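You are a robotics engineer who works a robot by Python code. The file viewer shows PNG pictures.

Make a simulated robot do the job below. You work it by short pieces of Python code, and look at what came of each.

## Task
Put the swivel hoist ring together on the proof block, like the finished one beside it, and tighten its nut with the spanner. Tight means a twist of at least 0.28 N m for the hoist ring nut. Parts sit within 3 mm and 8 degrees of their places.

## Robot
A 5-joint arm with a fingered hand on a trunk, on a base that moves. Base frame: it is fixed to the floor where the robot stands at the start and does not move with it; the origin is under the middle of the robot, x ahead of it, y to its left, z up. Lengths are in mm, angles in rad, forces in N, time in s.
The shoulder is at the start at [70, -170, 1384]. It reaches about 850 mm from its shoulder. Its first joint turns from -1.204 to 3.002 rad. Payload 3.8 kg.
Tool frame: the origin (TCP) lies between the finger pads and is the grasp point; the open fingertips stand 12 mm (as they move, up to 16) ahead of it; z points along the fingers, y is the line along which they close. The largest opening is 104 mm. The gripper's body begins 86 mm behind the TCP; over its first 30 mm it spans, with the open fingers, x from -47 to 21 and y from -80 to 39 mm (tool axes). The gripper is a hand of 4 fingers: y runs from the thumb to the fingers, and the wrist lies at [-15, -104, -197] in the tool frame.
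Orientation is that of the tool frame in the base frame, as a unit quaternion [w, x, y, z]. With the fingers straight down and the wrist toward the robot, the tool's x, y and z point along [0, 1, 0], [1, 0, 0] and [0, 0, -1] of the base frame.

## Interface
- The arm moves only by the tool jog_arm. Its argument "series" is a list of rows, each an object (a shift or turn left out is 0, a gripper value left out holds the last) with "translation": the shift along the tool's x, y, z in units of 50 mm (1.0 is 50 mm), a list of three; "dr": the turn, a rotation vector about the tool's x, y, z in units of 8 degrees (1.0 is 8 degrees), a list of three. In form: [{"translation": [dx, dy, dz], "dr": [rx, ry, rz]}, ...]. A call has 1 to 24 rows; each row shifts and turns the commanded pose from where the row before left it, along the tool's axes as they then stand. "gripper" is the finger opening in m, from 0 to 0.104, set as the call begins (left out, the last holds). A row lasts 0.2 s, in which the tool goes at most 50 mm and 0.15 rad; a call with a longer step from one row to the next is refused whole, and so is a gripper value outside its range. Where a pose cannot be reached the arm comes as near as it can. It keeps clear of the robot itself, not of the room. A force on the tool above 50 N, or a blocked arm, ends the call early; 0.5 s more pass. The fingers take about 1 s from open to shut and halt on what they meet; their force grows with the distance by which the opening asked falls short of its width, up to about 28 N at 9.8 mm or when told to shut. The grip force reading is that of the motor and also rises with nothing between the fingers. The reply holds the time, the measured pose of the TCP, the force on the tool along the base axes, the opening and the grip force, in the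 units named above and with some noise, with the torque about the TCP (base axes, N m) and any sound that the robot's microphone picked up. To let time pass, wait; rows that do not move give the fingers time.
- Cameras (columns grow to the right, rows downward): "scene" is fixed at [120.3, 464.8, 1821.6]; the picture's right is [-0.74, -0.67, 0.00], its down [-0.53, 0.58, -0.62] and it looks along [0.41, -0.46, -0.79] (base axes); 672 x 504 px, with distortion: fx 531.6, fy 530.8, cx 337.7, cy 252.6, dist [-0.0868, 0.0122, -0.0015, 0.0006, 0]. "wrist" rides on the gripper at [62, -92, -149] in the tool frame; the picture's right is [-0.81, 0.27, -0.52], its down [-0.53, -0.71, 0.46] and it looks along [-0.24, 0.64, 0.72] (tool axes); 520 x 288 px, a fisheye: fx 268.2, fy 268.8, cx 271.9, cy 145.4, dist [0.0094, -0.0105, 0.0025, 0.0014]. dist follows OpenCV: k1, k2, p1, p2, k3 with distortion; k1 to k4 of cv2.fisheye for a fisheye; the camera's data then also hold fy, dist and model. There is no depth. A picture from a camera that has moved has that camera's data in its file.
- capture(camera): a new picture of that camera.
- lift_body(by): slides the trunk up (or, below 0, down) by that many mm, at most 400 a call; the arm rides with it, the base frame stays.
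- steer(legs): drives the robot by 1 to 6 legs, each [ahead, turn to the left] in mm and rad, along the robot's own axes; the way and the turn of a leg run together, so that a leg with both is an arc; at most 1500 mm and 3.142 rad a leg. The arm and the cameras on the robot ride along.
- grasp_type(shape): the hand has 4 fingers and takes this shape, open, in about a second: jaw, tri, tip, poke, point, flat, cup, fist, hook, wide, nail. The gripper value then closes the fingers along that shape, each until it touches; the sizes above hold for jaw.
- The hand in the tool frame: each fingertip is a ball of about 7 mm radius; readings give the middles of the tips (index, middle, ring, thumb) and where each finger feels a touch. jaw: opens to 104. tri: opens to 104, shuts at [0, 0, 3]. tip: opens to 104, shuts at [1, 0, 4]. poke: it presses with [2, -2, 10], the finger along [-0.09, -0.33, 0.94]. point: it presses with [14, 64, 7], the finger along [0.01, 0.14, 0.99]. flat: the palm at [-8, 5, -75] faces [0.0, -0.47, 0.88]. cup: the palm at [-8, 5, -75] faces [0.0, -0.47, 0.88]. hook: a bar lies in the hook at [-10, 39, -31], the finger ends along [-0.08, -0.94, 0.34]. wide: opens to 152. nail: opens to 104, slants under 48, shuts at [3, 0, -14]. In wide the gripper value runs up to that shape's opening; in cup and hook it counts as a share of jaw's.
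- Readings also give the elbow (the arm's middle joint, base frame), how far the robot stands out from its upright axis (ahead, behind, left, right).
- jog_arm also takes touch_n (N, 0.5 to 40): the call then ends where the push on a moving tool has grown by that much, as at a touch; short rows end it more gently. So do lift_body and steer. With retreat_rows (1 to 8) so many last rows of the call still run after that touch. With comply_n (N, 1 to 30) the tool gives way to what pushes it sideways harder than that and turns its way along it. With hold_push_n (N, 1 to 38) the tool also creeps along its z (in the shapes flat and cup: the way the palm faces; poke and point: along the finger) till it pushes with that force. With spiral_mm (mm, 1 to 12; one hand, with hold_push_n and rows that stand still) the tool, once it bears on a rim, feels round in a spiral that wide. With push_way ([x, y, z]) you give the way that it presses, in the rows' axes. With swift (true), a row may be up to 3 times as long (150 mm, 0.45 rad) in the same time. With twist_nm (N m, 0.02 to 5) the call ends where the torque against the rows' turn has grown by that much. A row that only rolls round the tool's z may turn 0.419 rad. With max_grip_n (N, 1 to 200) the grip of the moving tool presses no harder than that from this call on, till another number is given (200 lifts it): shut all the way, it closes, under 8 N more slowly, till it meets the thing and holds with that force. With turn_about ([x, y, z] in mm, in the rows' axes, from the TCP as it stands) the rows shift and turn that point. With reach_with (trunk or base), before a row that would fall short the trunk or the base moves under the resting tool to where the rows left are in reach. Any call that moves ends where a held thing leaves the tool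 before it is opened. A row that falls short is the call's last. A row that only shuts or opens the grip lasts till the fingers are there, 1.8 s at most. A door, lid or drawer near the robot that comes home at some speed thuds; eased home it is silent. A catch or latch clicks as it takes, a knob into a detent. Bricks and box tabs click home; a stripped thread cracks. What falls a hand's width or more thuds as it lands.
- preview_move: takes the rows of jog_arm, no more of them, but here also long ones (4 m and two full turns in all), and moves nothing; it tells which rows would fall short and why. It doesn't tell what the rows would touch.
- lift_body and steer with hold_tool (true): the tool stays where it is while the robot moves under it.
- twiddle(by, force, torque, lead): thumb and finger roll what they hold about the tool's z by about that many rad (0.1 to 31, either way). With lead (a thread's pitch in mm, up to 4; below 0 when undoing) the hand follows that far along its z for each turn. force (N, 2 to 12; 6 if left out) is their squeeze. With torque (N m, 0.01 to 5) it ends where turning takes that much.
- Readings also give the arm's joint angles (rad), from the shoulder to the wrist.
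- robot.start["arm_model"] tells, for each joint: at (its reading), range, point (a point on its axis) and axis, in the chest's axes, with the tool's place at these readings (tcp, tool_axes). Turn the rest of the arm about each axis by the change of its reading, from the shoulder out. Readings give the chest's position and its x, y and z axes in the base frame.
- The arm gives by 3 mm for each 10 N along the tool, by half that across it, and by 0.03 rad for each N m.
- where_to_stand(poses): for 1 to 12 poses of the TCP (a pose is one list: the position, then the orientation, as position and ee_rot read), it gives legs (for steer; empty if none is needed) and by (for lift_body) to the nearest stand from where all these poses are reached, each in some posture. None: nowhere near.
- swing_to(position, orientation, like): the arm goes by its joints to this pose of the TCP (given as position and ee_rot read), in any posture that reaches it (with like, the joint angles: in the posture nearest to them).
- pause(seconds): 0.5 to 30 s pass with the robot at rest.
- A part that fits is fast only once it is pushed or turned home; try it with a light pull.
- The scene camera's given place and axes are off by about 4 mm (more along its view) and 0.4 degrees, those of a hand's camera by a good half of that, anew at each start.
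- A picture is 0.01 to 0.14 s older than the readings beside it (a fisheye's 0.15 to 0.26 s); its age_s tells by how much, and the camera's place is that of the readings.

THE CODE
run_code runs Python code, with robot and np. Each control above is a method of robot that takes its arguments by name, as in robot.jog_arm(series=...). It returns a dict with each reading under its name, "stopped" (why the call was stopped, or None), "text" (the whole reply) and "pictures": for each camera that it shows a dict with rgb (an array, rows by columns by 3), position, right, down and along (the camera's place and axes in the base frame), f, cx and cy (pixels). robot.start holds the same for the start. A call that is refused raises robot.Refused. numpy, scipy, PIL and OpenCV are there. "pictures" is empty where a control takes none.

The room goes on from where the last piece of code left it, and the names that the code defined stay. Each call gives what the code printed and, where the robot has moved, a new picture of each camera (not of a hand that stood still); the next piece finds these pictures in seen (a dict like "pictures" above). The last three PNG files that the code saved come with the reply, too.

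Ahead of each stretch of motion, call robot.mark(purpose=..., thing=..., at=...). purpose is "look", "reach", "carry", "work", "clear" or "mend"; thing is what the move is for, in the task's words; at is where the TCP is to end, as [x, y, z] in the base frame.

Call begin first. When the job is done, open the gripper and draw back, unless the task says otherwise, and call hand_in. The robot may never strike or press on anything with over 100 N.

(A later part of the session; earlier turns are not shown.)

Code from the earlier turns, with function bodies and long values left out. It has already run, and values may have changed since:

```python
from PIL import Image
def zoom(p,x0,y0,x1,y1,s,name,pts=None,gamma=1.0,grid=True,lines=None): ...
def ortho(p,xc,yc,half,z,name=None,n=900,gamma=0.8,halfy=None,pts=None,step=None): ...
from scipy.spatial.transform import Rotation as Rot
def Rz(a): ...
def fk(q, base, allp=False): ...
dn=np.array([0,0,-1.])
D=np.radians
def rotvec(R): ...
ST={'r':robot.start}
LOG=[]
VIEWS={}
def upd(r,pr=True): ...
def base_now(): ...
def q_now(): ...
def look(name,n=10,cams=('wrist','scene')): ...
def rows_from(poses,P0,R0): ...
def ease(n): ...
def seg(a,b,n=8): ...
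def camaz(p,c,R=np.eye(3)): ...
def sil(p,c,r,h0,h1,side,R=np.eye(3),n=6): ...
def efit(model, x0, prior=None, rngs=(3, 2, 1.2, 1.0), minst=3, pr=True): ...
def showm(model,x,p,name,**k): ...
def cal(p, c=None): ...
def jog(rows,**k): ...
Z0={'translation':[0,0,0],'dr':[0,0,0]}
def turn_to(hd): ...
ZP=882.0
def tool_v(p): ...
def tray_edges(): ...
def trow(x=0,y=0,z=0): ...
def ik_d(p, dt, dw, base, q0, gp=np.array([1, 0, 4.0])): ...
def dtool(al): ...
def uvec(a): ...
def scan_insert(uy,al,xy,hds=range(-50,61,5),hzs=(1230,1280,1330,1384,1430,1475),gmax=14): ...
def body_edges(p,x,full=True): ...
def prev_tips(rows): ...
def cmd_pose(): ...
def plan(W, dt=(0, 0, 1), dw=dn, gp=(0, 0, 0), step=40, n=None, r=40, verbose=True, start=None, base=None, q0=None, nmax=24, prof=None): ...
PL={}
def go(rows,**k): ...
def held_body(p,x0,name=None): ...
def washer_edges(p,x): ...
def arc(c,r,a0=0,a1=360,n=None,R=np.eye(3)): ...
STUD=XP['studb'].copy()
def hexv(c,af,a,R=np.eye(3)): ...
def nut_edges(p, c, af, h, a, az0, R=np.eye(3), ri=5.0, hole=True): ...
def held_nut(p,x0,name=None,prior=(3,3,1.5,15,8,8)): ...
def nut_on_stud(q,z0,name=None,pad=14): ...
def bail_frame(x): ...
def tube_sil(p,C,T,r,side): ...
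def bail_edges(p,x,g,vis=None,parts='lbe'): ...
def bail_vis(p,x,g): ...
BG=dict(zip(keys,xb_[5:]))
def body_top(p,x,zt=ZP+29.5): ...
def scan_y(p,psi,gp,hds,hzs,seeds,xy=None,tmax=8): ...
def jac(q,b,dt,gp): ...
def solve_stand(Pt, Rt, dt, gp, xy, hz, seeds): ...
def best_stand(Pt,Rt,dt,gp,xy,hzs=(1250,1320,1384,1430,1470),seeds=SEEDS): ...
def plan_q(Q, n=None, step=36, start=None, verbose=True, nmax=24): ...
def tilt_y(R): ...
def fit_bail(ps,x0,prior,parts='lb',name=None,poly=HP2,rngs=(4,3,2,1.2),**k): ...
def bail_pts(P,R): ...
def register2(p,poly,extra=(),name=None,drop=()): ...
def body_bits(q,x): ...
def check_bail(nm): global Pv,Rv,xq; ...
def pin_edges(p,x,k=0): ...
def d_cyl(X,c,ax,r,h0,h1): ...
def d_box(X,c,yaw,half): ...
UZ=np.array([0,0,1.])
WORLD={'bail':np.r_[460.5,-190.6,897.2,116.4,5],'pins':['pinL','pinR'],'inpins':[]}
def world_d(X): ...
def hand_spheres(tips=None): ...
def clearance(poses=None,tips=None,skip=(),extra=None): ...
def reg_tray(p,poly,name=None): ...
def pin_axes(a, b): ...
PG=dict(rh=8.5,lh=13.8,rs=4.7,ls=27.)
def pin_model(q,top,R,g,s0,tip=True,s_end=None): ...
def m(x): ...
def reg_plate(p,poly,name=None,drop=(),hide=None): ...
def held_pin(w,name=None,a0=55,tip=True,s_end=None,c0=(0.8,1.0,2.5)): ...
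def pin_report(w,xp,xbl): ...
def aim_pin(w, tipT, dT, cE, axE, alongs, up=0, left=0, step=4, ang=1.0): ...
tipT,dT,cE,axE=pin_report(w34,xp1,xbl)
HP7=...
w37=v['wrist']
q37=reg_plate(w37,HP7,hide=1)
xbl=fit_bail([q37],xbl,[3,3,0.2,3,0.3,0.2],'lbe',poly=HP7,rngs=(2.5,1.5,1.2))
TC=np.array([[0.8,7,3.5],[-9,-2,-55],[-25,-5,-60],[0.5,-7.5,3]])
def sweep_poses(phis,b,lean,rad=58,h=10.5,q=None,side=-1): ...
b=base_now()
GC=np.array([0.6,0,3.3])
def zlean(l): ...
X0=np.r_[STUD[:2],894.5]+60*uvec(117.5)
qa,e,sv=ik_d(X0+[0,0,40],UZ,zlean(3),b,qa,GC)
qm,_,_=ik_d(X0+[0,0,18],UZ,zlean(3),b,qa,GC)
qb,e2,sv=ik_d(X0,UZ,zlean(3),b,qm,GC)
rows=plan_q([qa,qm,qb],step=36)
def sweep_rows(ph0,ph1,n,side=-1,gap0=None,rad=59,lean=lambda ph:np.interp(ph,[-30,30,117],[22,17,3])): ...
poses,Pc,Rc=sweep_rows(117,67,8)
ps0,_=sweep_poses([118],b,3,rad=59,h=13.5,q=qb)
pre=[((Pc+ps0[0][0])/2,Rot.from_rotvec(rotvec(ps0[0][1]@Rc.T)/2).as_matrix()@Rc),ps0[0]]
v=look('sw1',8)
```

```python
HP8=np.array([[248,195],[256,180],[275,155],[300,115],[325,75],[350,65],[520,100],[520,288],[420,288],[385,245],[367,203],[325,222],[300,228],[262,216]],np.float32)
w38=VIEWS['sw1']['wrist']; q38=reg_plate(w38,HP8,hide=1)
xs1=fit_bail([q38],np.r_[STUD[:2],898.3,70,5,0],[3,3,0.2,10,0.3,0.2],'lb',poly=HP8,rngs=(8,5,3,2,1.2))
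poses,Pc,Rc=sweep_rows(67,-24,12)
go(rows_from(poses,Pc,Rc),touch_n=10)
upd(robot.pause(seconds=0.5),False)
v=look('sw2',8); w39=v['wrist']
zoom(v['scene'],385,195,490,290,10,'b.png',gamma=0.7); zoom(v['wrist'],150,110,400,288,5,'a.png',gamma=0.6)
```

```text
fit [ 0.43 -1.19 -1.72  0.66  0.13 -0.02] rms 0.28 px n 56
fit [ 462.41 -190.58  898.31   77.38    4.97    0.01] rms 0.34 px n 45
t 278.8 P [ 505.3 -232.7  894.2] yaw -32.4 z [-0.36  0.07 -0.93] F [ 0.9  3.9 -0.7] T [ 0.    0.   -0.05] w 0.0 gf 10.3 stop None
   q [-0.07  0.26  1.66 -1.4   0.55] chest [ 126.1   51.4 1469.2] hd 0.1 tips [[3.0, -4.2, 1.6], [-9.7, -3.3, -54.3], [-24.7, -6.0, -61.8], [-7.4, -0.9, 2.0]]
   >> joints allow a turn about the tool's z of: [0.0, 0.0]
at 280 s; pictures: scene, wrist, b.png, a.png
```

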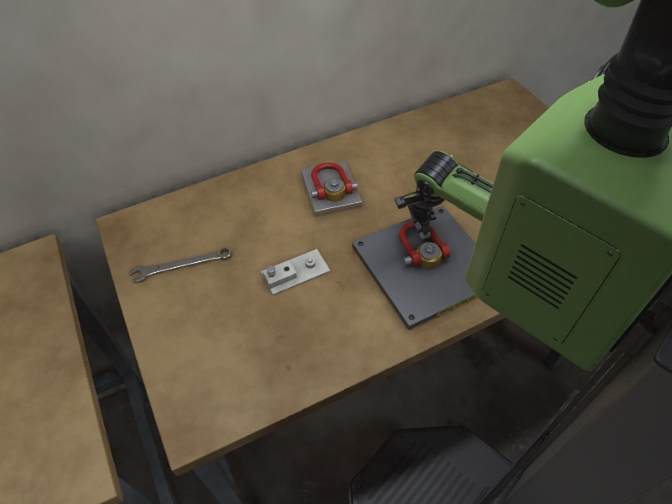

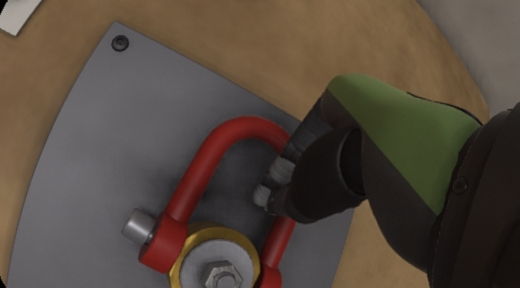

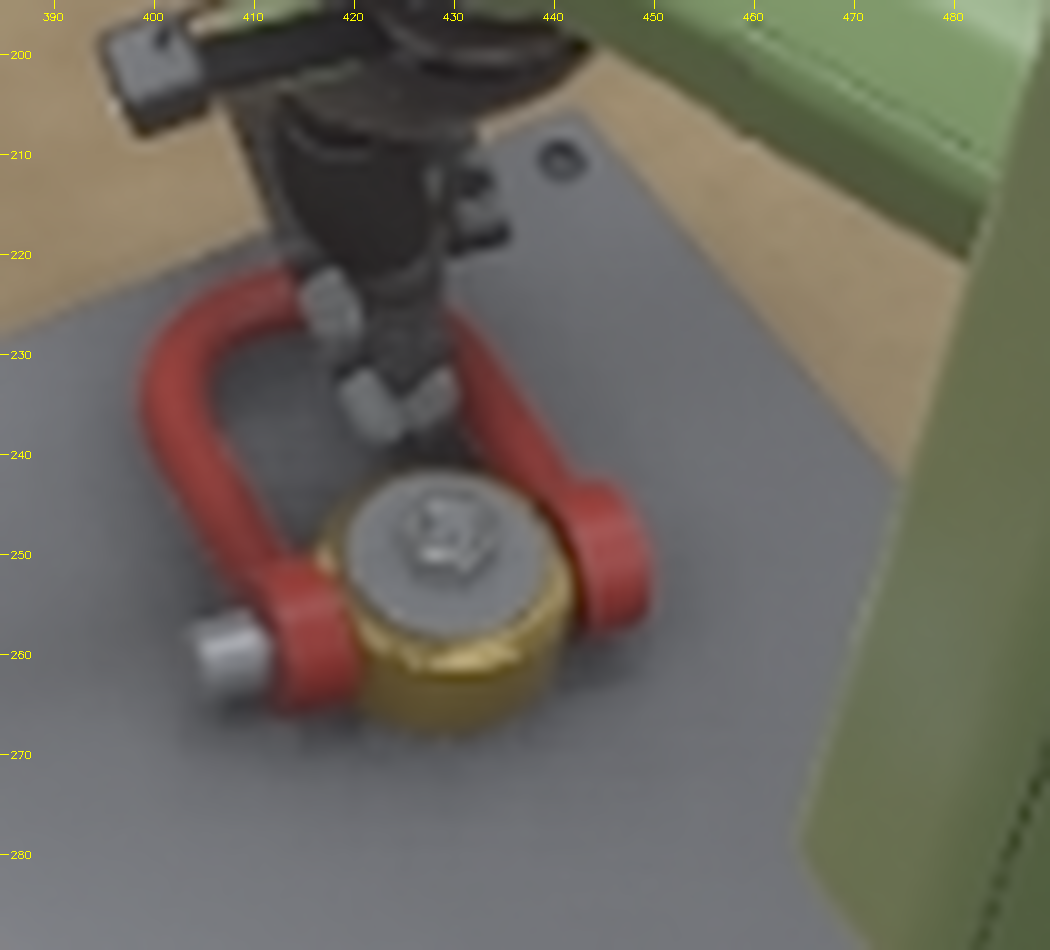

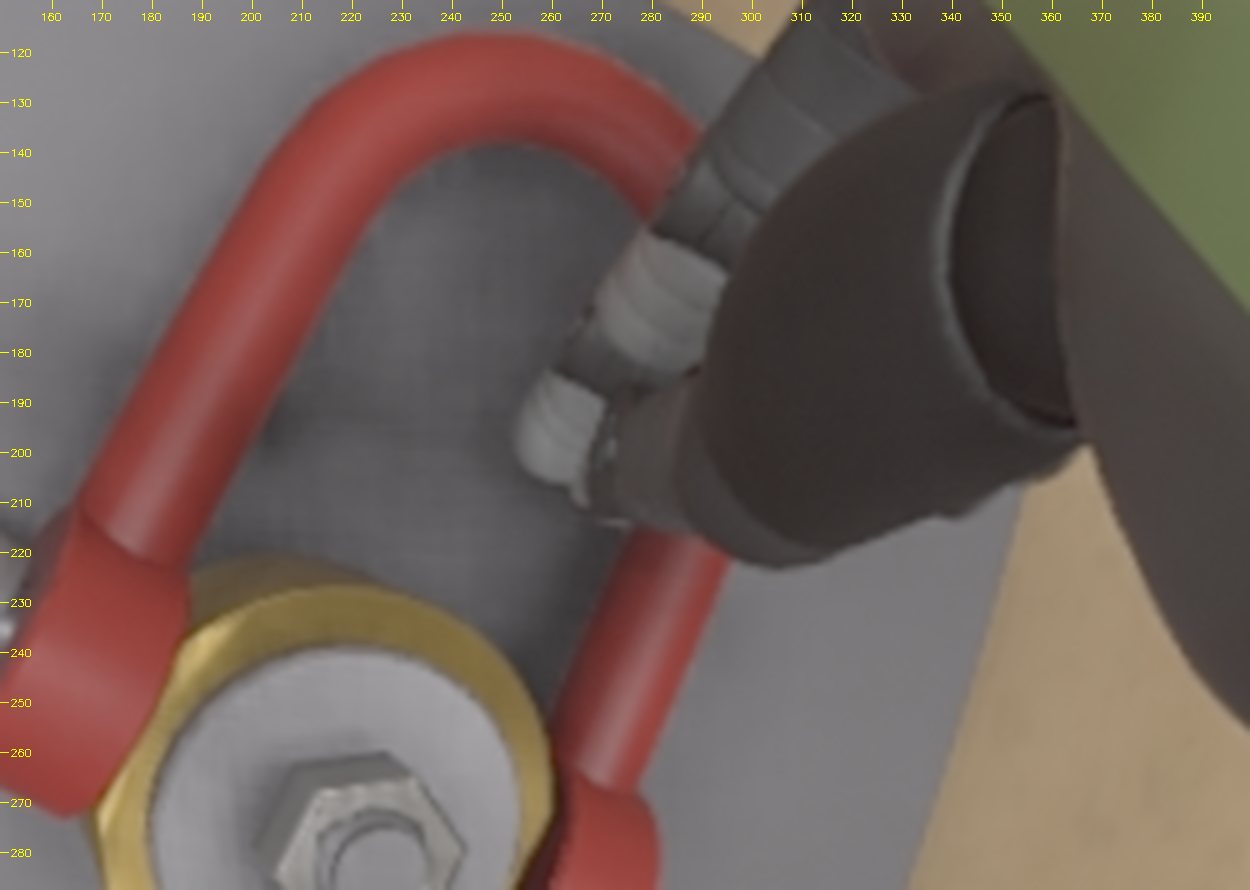

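```python
q39=reg_plate(w39,HP8,hide=1); s39=cal(VIEWS['sw2']['scene'])
xs2=fit_bail([q39],np.r_[STUD[:2],898.3,-22,5,0],[3,3,0.2,10,0.3,0.2],'lb',poly=HP8,rngs=(8,5,3,2,1.2))
xs2=fit_bail([q39],xs2,[3,3,0.2,10,0.3,0.2],'lbe',poly=HP8,rngs=(2,1.2))
im=ortho(q39,STUD[0]+5,STUD[1],70,ZP+29.5,None,n=1100,gamma=0.7); Image.fromarray(im).save('a.png')
zoom(w39,110,195,200,285,10,'b.png',gamma=0.6)
```

```text
fit [-0.01  0.41 -0.14  0.81 -0.17 -0.62] rms 0.33 px n 64
fit [ 458.78 -195.09  898.31  -21.42    4.99   -0.01] rms 0.52 px n 21
fit [ 458.91 -194.86  898.32  -22.2     4.96   -0.06] rms 0.49 px n 37
at 280 s; pictures: a.png, b.png
```

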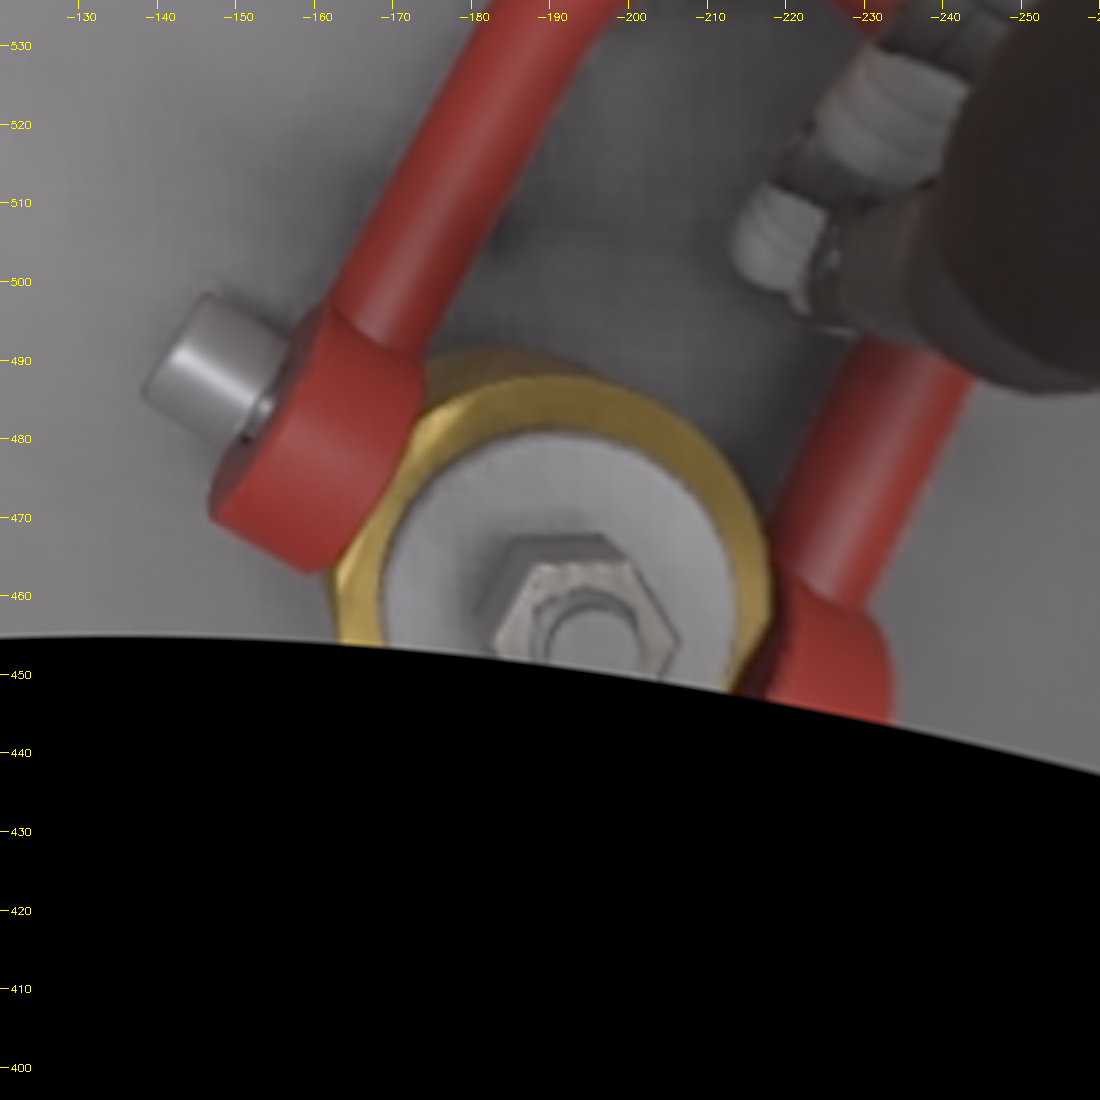

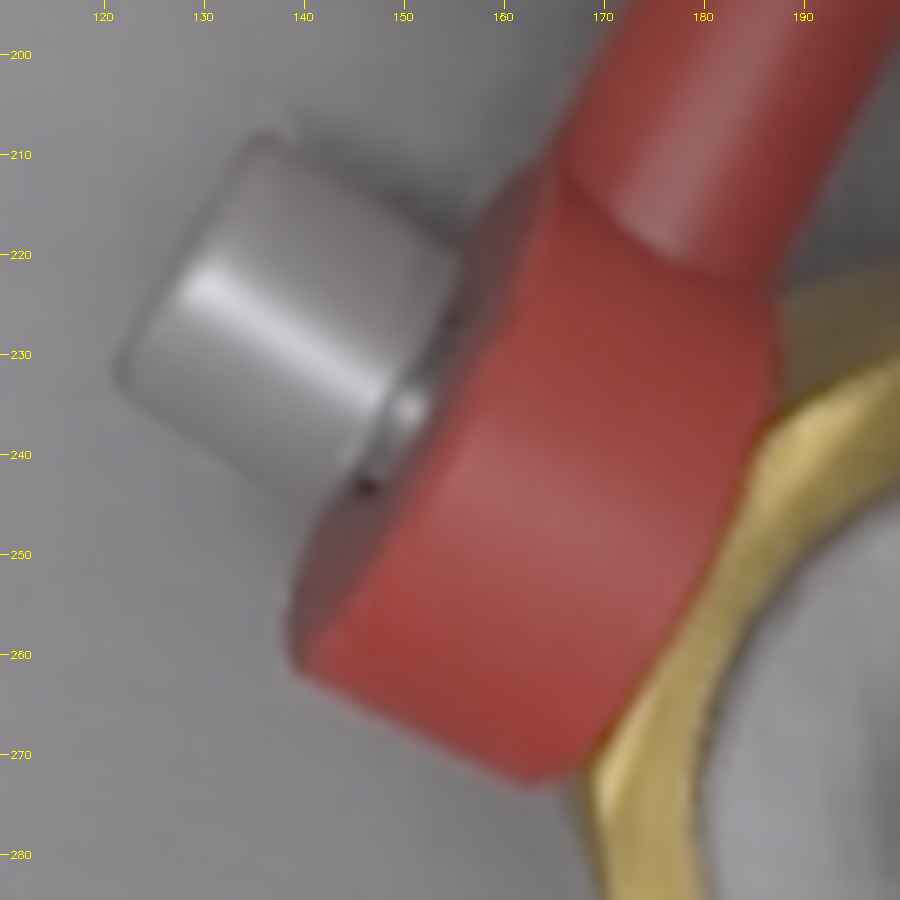

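```python
xs2=fit_bail([q39],np.r_[460,-191.7,898.3,-28,5,0],[3,3,0.2,10,0.3,0.2],'lb',poly=HP8,rngs=(5,3,2,1.2))
xs2=fit_bail([q39],xs2,[3,3,0.2,10,0.3,0.2],'lbe','a.png',poly=HP8,rngs=(2,1.2),side=False,s=6)
def body_fit(q,x0,parts,name=None):
    def m(x):
        c=np.array([x[0],x[1],ZP+29.5]); R=Rz(D(x[2])); out=[]
        for k in parts:
            if k[0]=='f': out.append((q,seg(c+R@[k[1]*25.46,k[2],0],c+R@[k[1]*25.46,k[3],0],9)))
            else: out.append((q,arc(c,27.8,k[1],k[2],R=R)))
        return out
    x=efit(m,x0,prior=[1,1,8],rngs=(2.5,1.5,1))
    if name: showm(m,x,q,name,pad=10)
    return x
xb2=body_fit(q39,[460.5,-190.5,62],[('a',-145,-35),('a',30,42),('f',1,3,10),('f',1,-10,-5),('f',-1,-10,-1)],'b.png')
```

```text
fit [ 459.81 -191.83  898.33  -29.46    4.96   -0.01] rms 0.27 px n 47
fit [ 459.98 -191.69  898.39  -29.7     4.96   -0.06] rms 0.48 px n 85
fit [ 460.08 -190.53   60.72] rms 0.37 px n 46
at 280 s; pictures: a.png, b.png
```

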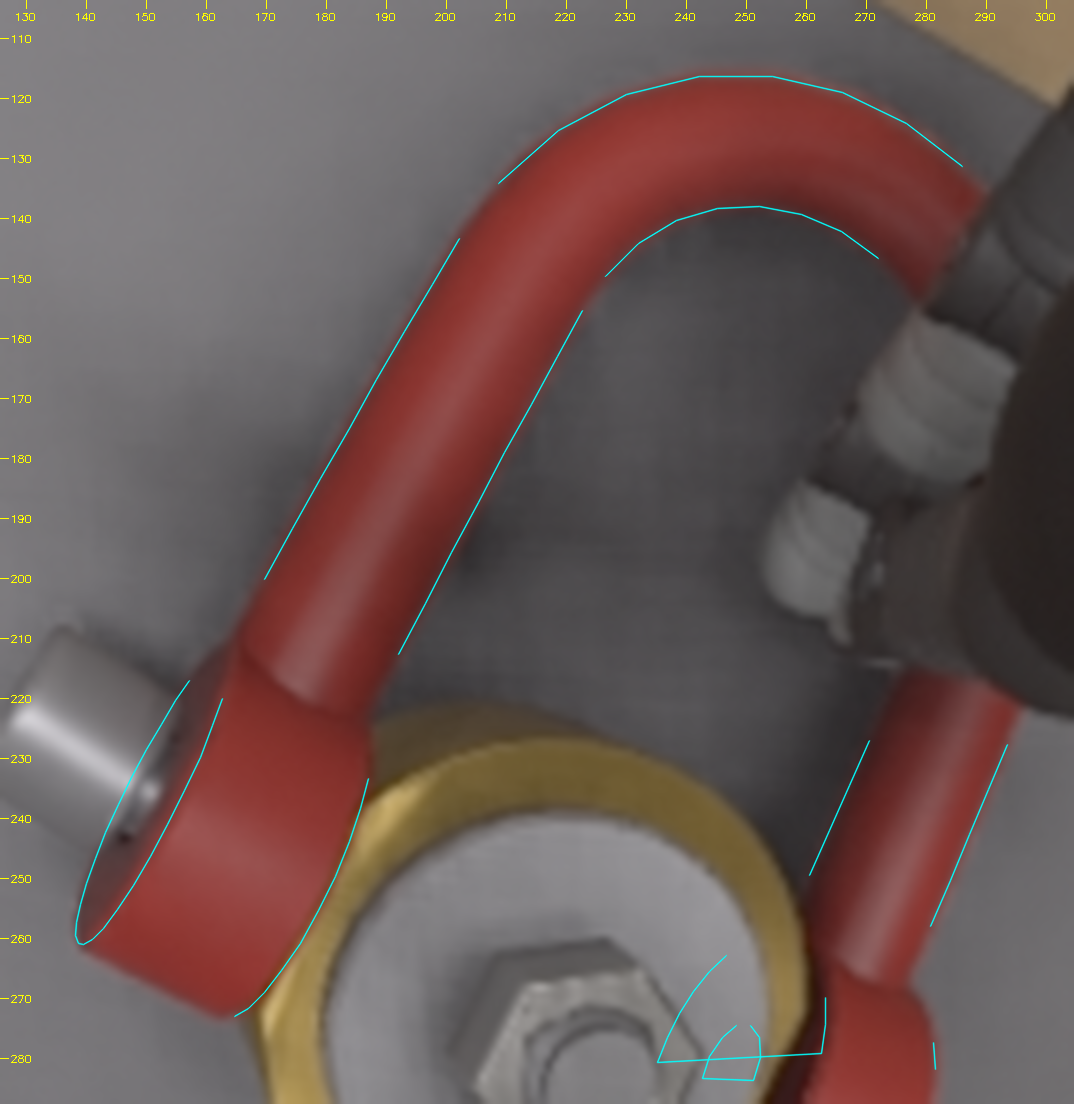

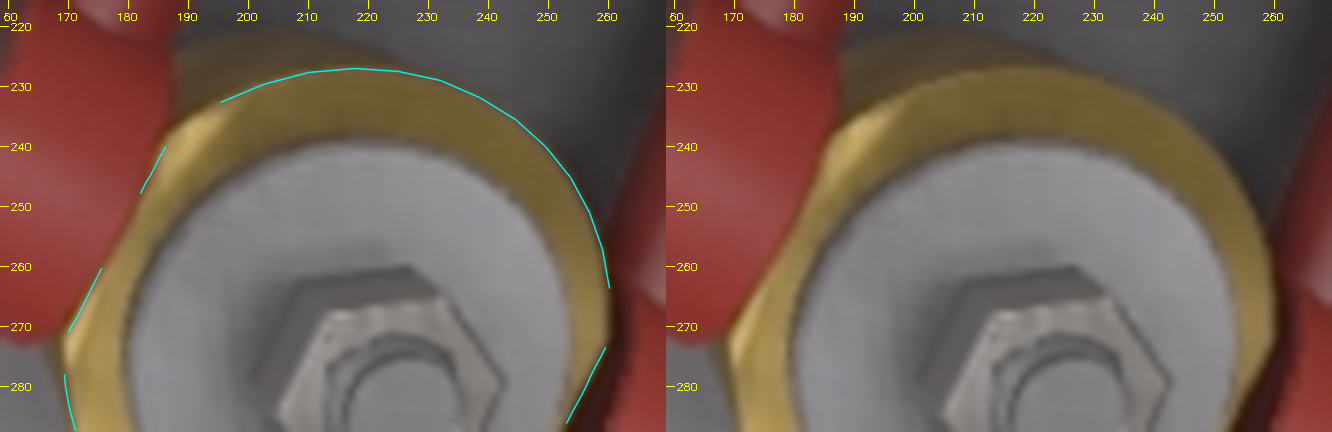

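```python
Pc,Rc=cmd_pose(); u2=uvec(60.4); e1=uvec(-29.6)
Pv,Rv=tool_v(w39); print((Pv+Rv@GC-np.r_[xs2[:2],0])@np.c_[e1,u2])
G0=Pc+Rc@GC; lat=(Pv+Rv@GC-np.r_[xs2[:2],0])@u2
go(plan([G0+u2*(21-lat)-e1*4],dt=UZ,dw=Rc[:,2],gp=GC,step=9,start=(Pc,Rc)),touch_n=8)
upd(robot.pause(seconds=0.5),False)
v=look('sw3',8); w40=v['wrist']; q40=reg_plate(w40,HP8,hide=1)
xs3=fit_bail([q40],np.r_[460.5,-190.5,898.3,-28,5,0],[3,3,0.2,10,0.3,0.2],'lb','a.png',poly=HP8,rngs=(6,4,3,2,1.2),side=False,s=6)
zoom(w40,130,180,330,288,6,'b.png',gamma=0.6)
```

```text
[ 58.35 -12.86]
rows 6 max step 7.4 mm 0.024 rad ik err 0.00 end q [-0.05  0.2   1.65 -1.38  0.43] margin 0.60 yaw -25.7
t 284.3 P [ 517.7 -202.4  893.1] yaw -25.8 z [-0.36  0.06 -0.93] F [-0.9 -1.2  0.8] T [ 0.    0.01 -0.02] w 0.0 gf 9.6 stop None
   q [-0.04  0.2   1.65 -1.39  0.43] chest [ 124.7   50.1 1469.5] hd 0.1 tips [[3.3, -2.0, 1.5], [-8.9, -4.0, -47.7], [-25.2, -6.7, -55.9], [-6.8, -1.9, 2.4]]
   >> joints allow a turn about the tool's z of: [0.0, 0.0]
fit [-0.38  1.15 -0.11  0.28 -0.17 -1.42] rms 0.34 px n 59
fit [ 459.72 -191.95  898.33  -29.04    4.95   -0.03] rms 0.32 px n 35
at 285 s; pictures: scene, wrist, a.png, b.png
```

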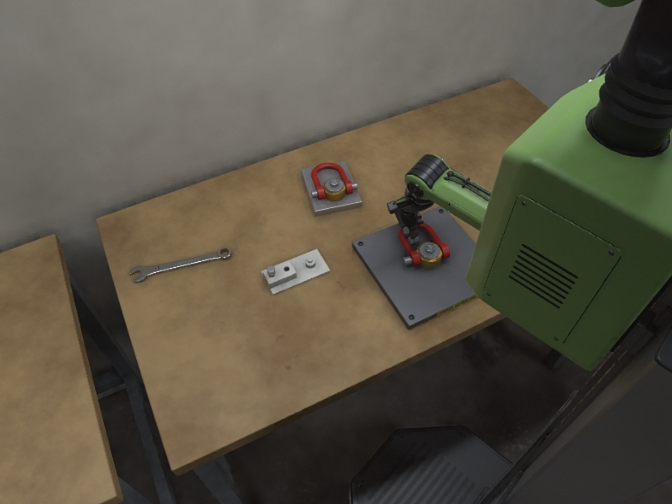

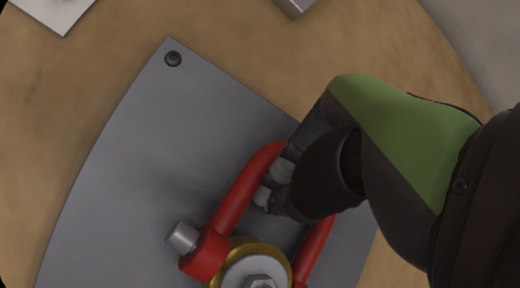

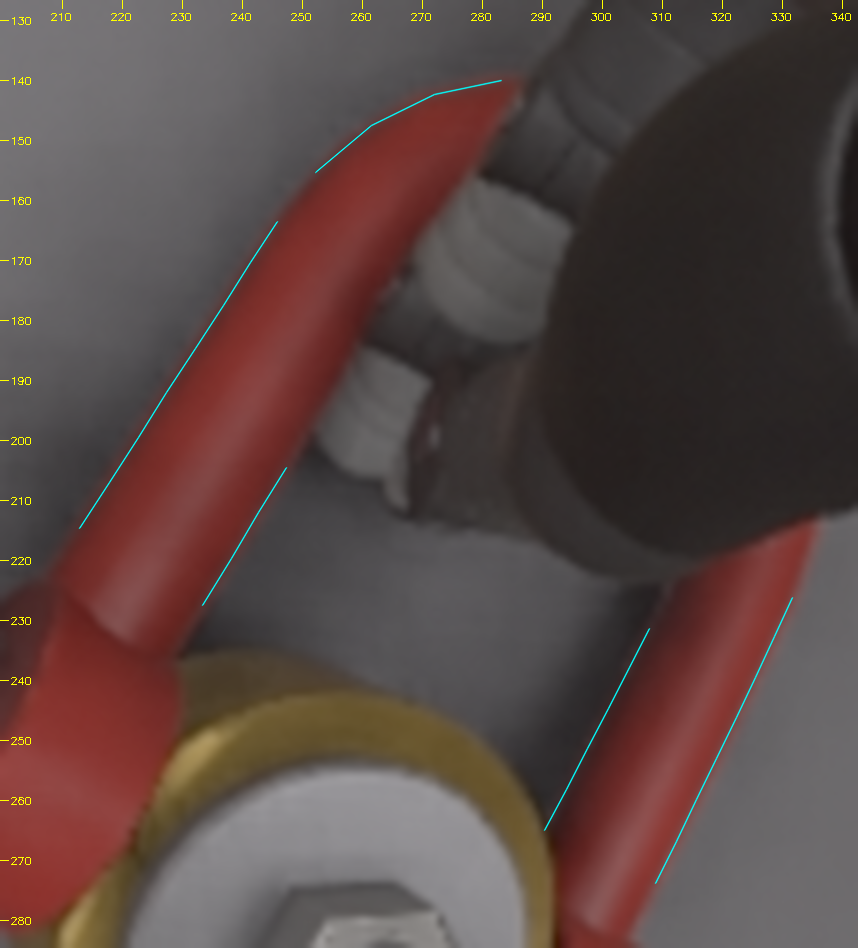

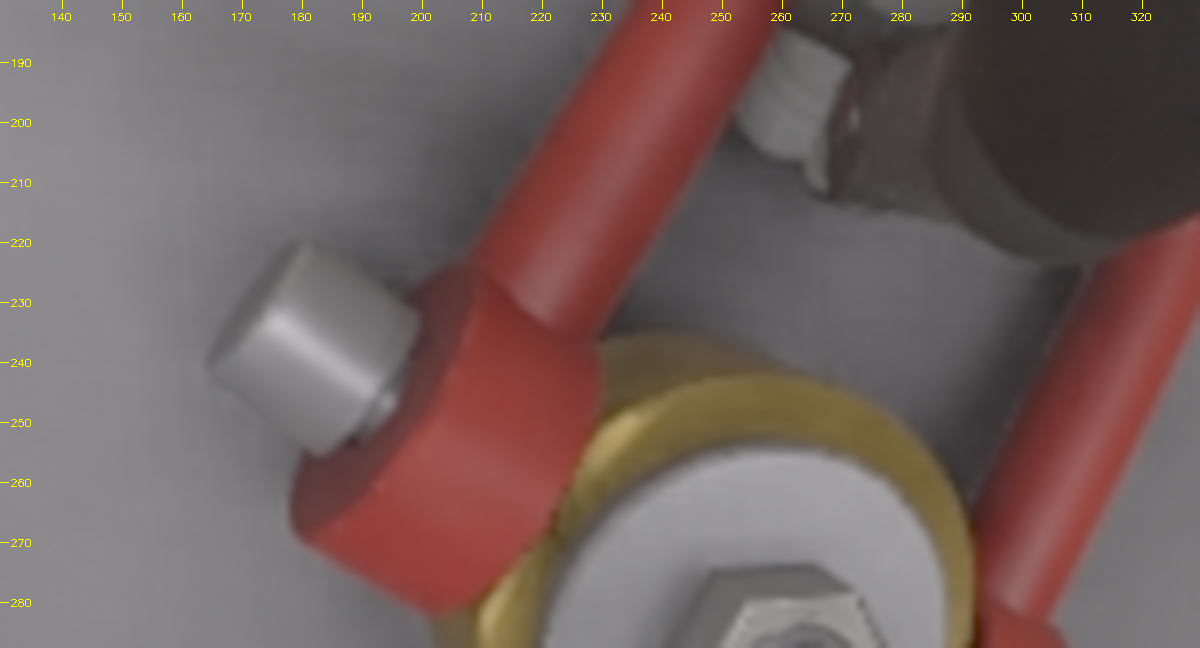

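```python
import inspect
V=look('c0',8)
from PIL import Image
Image.fromarray(V['wrist']['rgb']).resize((1560,864),Image.BICUBIC).save('w.png')
Image.fromarray(V['scene']['rgb']).resize((1344,1008),Image.BICUBIC).save('s.png')
print(ST['r']['text'])
```

```text
clock: 284.8
position: [517.6, -202.3, 893.2]
ee_rot: [-0.126, 0.827, 0.53, -0.137]
force: [-1.4, -2.3, 0.0]
mean force: [-0.67, -1.46, 0.44]
ft_torque: [-0.02, -0.02, -0.03]
grip_width: 0.0
gripper_force: 10.2
shape: tip
fingertips: [[3.3, -2.0, 1.5], [-8.9, -4.0, -47.7], [-25.2, -6.7, -55.9], [-6.8, -1.9, 2.4]]
joint angles: [-0.044, 0.202, 0.0, 1.649, 0.0, -1.386, 0.435]
elbow: [209.3, -185.2, 1135.7]
trunk travel left (down, up): [-922.0, 18.0]
robot x, y, heading: [127.6, 47.6, 0.003]
stands out: [464.0, 272.0, 309.0, 315.0]
chest position: [124.6, 50.1, 1469.5]
chest axes: [[1.0, 0.0025, 0.0001], [-0.0025, 1.0, 0.0004], [-0.0001, -0.0004, 1.0]]
at 288 s; pictures: w.png, s.png
```

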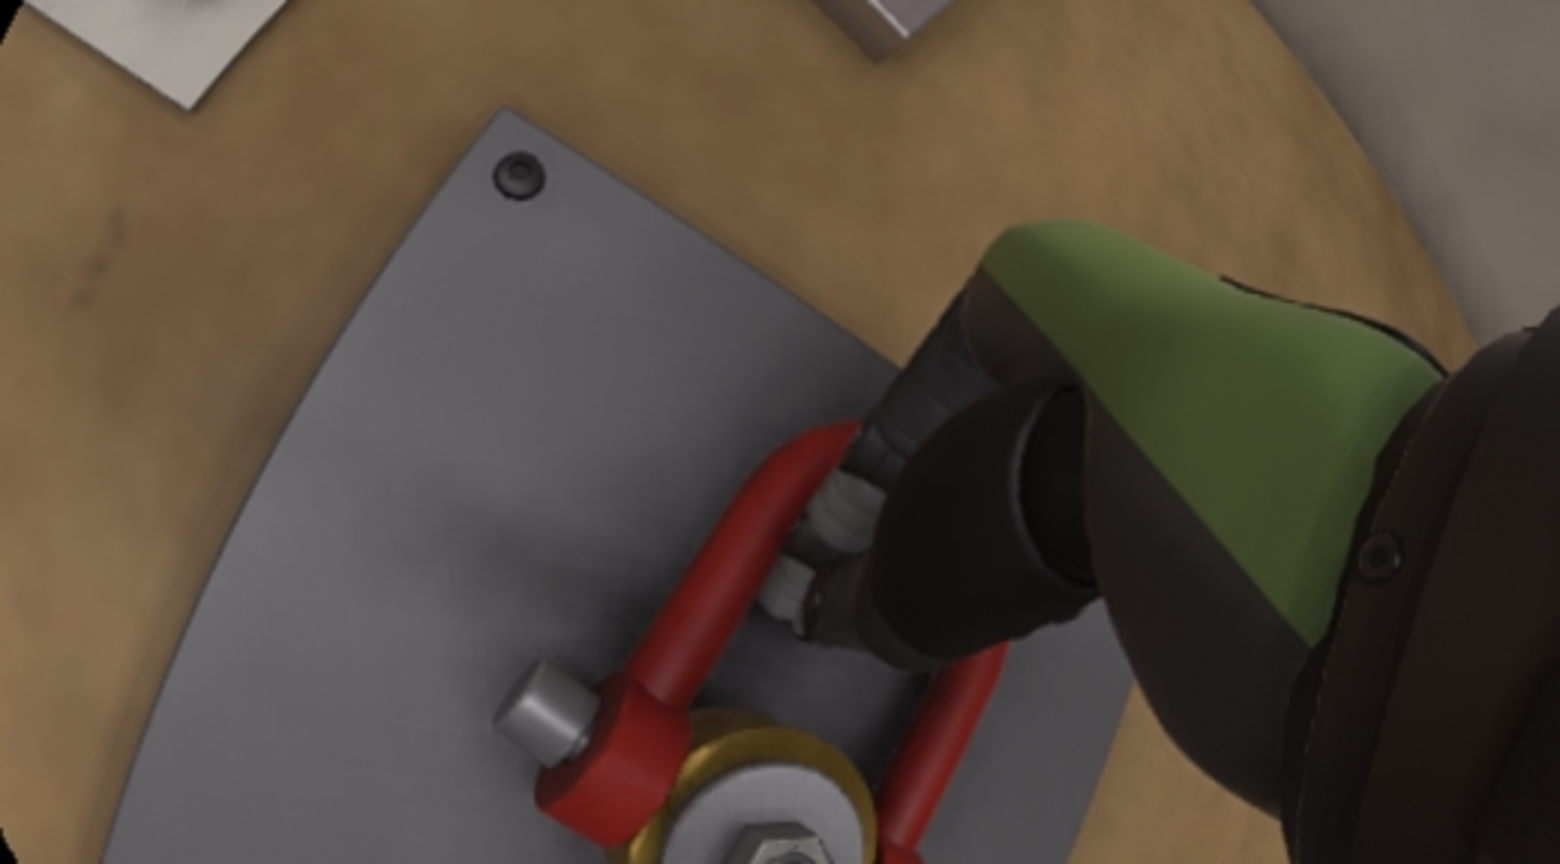

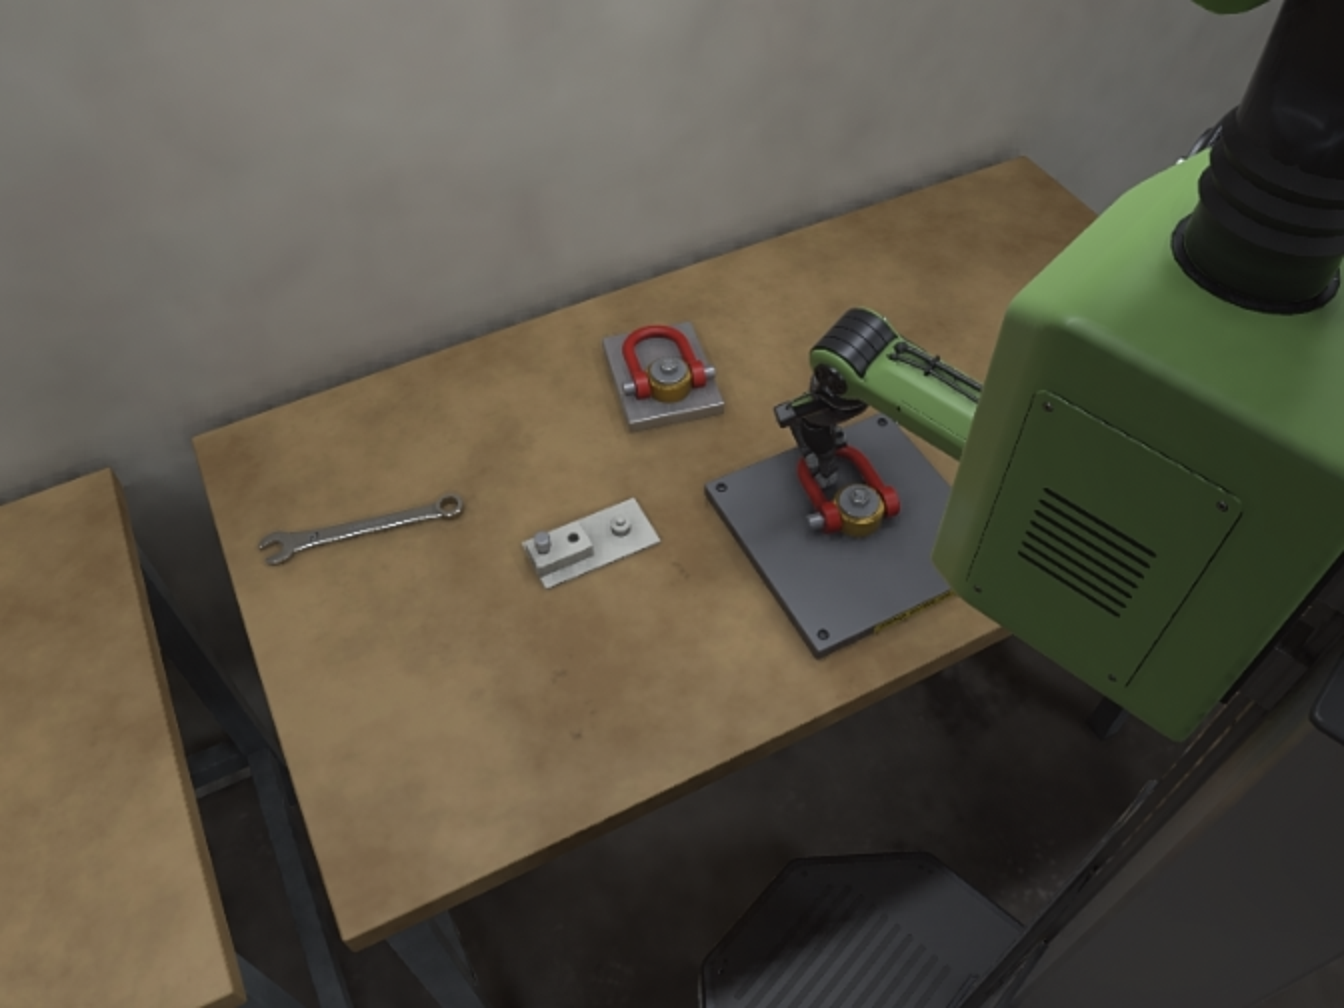

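```python
print(WORLD, PG, BG)
print([k for k in VIEWS.keys()][-14:])
w=V['wrist']; zoom(w,150,190,320,288,9,'z.png',gamma=0.7)
print(HP8)
for l in LOG[-32:]:
    print(l['clock'],np.round(l['position'],1),l['force'],l['stopped'],l.get('sound'))
```

```text
{'bail': array([ 462.34, -189.17,  897.3 ,  117.59,    5.  ]), 'pins': ['pinL'], 'inpins': [1]} {'rh': 8.5, 'lh': 13.8, 'rs': 4.7, 'ls': 27.0} {'hw': np.float64(34.904493434082944), 'ew': np.float64(7.7112762828837615), 'er': 16.4, 'hr': np.float64(5.333631710320001), 'L': np.float64(65.0006121170495), 'tr': 7.55}
['pin1_at', 'pin1_grip', 'pin1_up', 'pin1_high', 'pin1_near', 'pin1_face', 'pin1_in', 'pin1_home', 'pin1_done', 'ref_front', 'sw1', 'sw2', 'sw3', 'c0']
[[248. 195.]
 [256. 180.]
 [275. 155.]
 [300. 115.]
 [325.  75.]
 [350.  65.]
 [520. 100.]
 [520. 288.]
 [420. 288.]
 [385. 245.]
 [367. 203.]
 [325. 222.]
 [300. 228.]
 [262. 216.]]
223.8 [ 441.  -155.8  900.5] [-0.4, -0.4, -3.1] None None
224.9 [ 440.8 -157.6  900.5] [0.7, 0.0, -1.0] None None
226.7 [ 442.1 -157.3  898.7] [-0.2, 0.3, -0.2] None None
228.9 [550.3 -79.9 937.8] [0.2, 0.5, 0.8] None None
229.8 [550.1 -79.9 937.8] [-0.1, -0.7, 0.1] None None
231.5 [568.7  85.  939.5] [-0.3, 0.0, 0.3] None None
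233.6 [636.3  34.3 928.6] [-0.5, -1.0, -0.3] None None
234.1 [636.3  34.3 928.3] [0.1, 0.4, -0.7] None None
236.4 [672.2  39.9 902.1] [0.4, 0.5, 1.6] None None
236.9 [671.8  39.7 902. ] [0.2, 0.2, -0.2] None None
239.2 [671.8  39.4 902.2] [0.3, -1.8, -0.6] None None
240.6 [671.3  40.3 936.5] [0.6, -0.2, 0.0] None None
241.1 [671.4  40.2 936.3] [0.0, -0.2, -0.7] None None
246.0 [479.9 176.  975.8] [0.5, 0.2, 0.6] None None
249.4 [ 380.3 -227.5  975.1] [0.2, 0.8, -0.4] None None
251.2 [ 378.  -231.4  901.5] [0.1, 0.0, -0.8] None None
251.7 [ 377.8 -231.3  901.3] [-0.5, -0.6, -0.2] None None
253.0 [ 387.6 -224.9  899.3] [0.3, 0.4, -0.6] None None
253.5 [ 388.  -224.9  899.6] [0.1, -0.6, 0.0] None None
257.1 [ 412.5 -213.2  899.7] [-0.3, -0.7, -1.4] None None
257.6 [ 412.5 -213.2  899.7] [0.0, -0.6, -1.5] None None
259.4 [ 415.6 -212.6  897.4] [-3.1, -1.7, -1.1] stopped in row 6: the force on the tool changed by as much as was asked; the commanded pose now lies on the row's line, as far along as the tool got None
260.9 [ 415.2 -212.   898.4] [-2.6, -2.5, 0.2] None None
262.4 [ 395.2 -223.   956.2] [-0.8, 0.5, 0.5] None None
262.9 [ 395.1 -222.8  956. ] [0.3, 0.7, 0.7] None None
264.6 [ 472.9 -113.   956.8] [0.1, -0.1, 0.0] None None
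267.6 [ 434.4 -137.2  898.5] [-0.4, 0.5, -0.5] None None
271.0 [ 497.2 -141.5  898.1] [-3.0, 1.3, 1.0] None None
278.8 [ 505.3 -232.7  894.2] [0.9, 3.9, -0.7] None None
279.3 [ 505.1 -233.2  894. ] [0.7, 1.8, -0.8] None None
284.3 [ 517.7 -202.4  893.1] [-0.9, -1.2, 0.8] None None
284.8 [ 517.6 -202.3  893.2] [-1.4, -2.3, 0.0] None None
at 288 s; pictures: z.png
```

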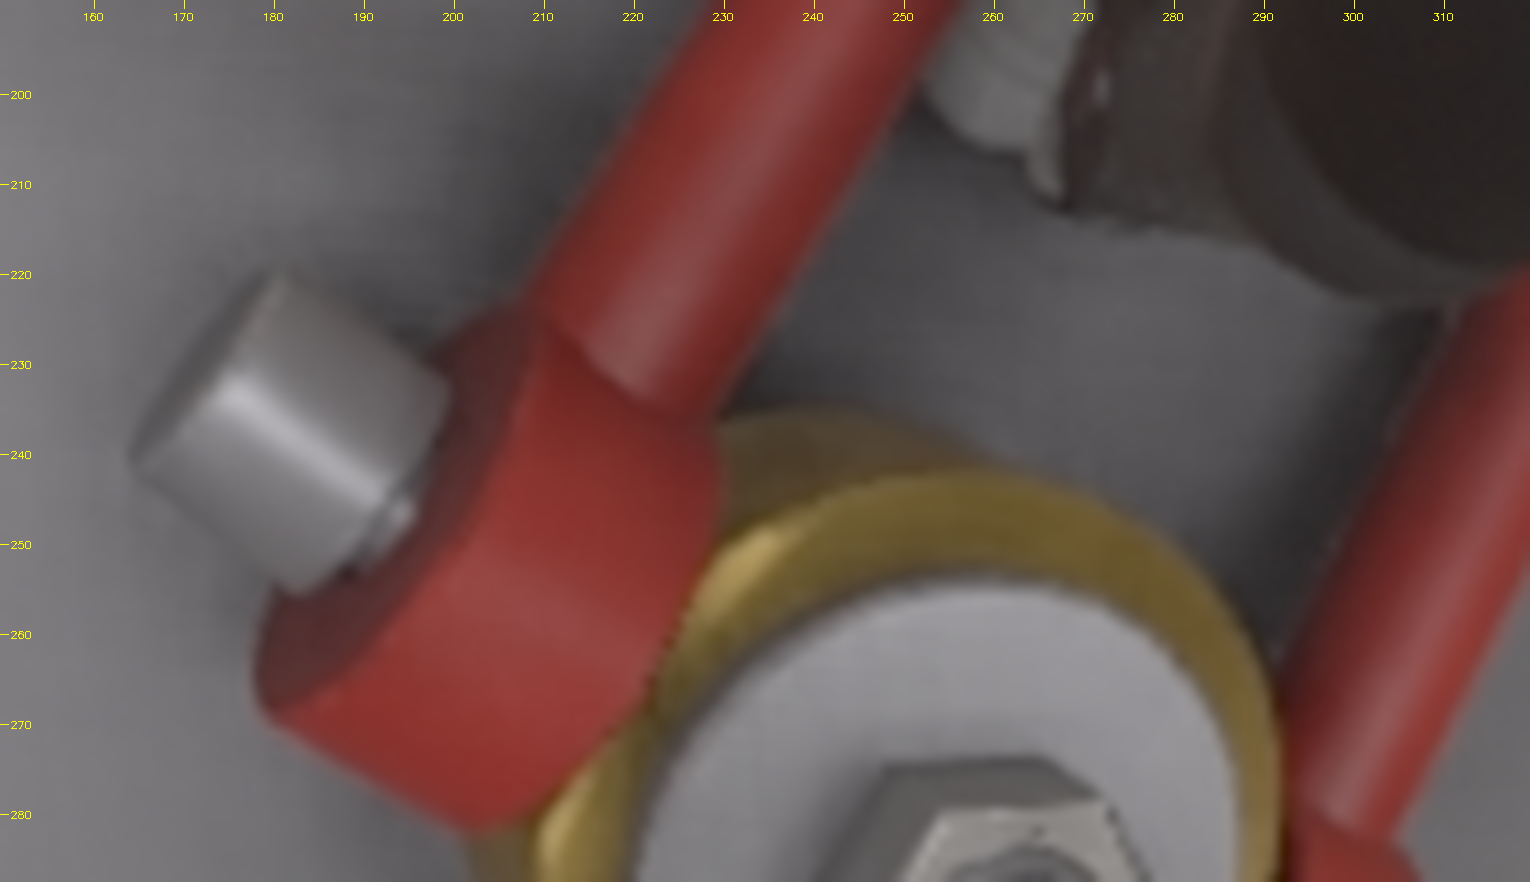

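```python
q=reg_plate(w,HP8,hide=1)
xs4=fit_bail([q],xs3,[2,2,1,3,1,1],'lbe',name='fb.png',poly=HP8)
def head_fit(q,xbl,s,x0=(45,0,0),name=None):
    # pin head on side s (+1 left of the bow direction); x: under-head distance from the eye-mid, shift toward bow, up
    c,R=bail_frame(xbl); d=-s*R[:,1]; e1=R[:,0]; Rp=np.c_[e1,np.cross(d,e1),d]
    def m(x):
        top=c-d*(x[0]+13.8)+e1*x[1]+UZ*x[2]; az=camaz(q,top,Rp)
        return [(q,sil(q,top,8.5,2,12.8,1,Rp,8)),(q,sil(q,top,8.5,2,12.8,-1,Rp,8)),(q,arc(top+13.6*d,8.4,az-70,az+70,n=10,R=Rp)),(q,arc(top+0.3*d,8.3,az+120,az+240,n=8,R=Rp))]
    x=efit(m,x0,prior=[4,1,0.5],rngs=(4,2.5,1.5,1.2))
    if name: showm(m,x,q,name,pad=14)
    return x
xh=head_fit(q,xs4,1,(46,0,0),'fh.png')
c,R=bail_frame(xs4); print('bail shift along u',(c[:2]-xb2[:2])@R[:2,1],'gap',xh[0]-42.6)
```

```text
fit [-0.38  1.15 -0.12  0.28 -0.16 -1.5 ] rms 0.32 px n 58
fit [ 460.17 -191.51  898.84  -29.6     5.3    -0.17] rms 0.36 px n 67
fit [44.85  0.53  0.02] rms 0.40 px n 34
bail shift along u -0.8042430373624099 gap 2.2472656069501866
at 288 s; pictures: fb.png, fh.png
```

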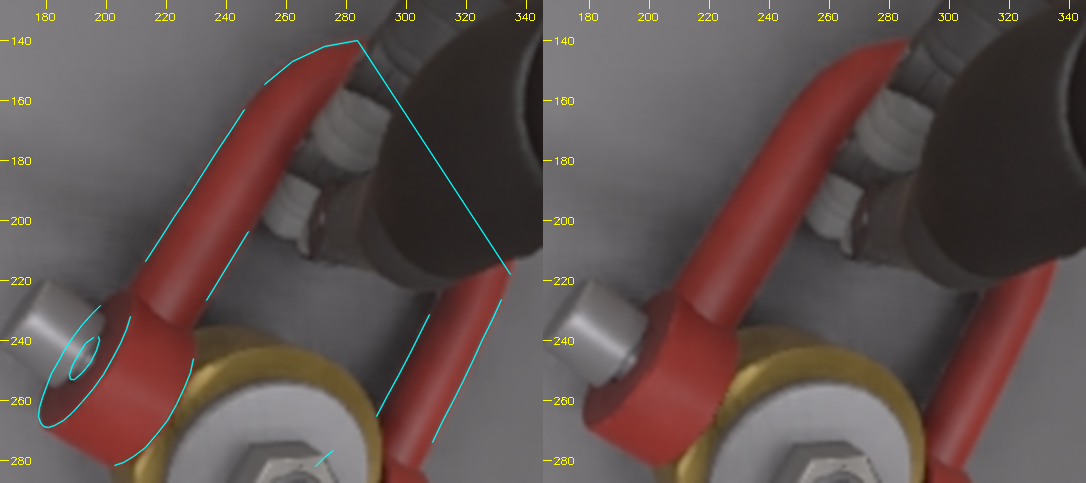

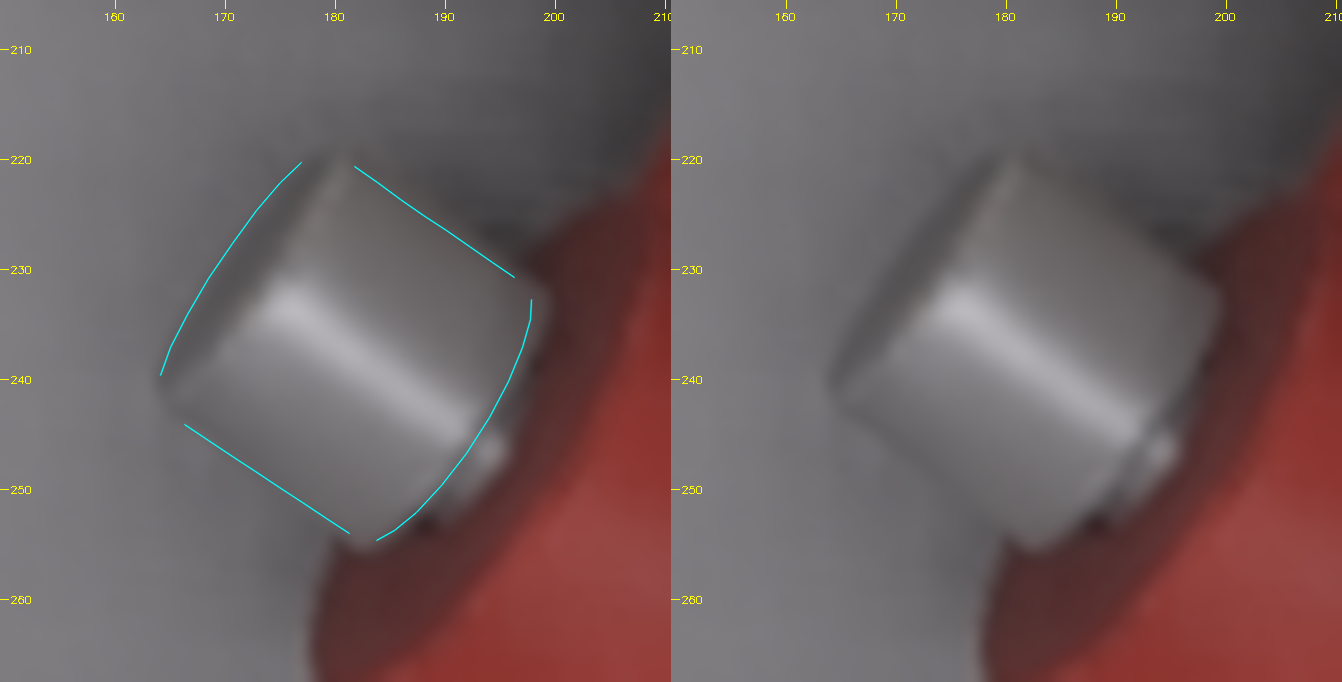

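```python
WORLD['bail']=np.array([460.1,-191.6,897.8,-29.5,5.]); WORLD['inpins']=[1]
c,Rb=bail_frame(np.r_[xs4[:4],0]); e1=Rb[:,0]; u=Rb[:,1]
Pc,Rc=cmd_pose(); Pv,Rv=tool_v(w); TH=np.array(ST['r']['fingertips'][3]); off=(Pc+Rc@TH)-(Pv+Rv@TH); print('off',off,'thumb',Pv+Rv@TH, 'in bail',Rb.T@(Pv+Rv@TH-c))
T0=Pc+Rc@TH
W=[T0-u*2+UZ*12, T0+UZ*36-e1*4, c+off+e1*32+u*52+UZ*28, c+off+e1*3+u*74+UZ*8, c+off+u*72-UZ*0.3]
for dwz in (Rc[:,2],):
    rows=plan(W,dt=(0,0,1),dw=dwz,gp=TH,step=18,r=14,start=(Pc,Rc))
    clearance()
    Pe,Re=PL['poses'][-1]; print(Pe,'u in tool',Re.T@u)
print(robot.preview_move(series=rows)['text'][:200])
```

```text
off [ 0.18  0.13 -1.04] thumb [ 512.64 -208.59  894.09] in bail [54.06 11.06 -4.75]
rows 10 max step 16.7 mm 0.059 rad ik err 0.00 end q [-0.11  0.05  1.75 -1.38  0.18] margin 0.45 yaw -9.7
  clear ['-0bail1', '6bail0', '17bail0', '18body10', '18bail10', '17eyes10', '11head110', '7head110', '9head110', '8head110']
[ 499.67 -122.52  899.05] u in tool [ 0.94  0.32 -0.12]
every row is in reach
fingertips at the last pose, as now bent (base frame): [[498.0, -119.0, 898.0], [512.0, -134.0, 945.0], [509.0, -150.0, 953.0], [496.0, -129.0, 898.0]]
at 290 s; pictures: scene, wrist
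```

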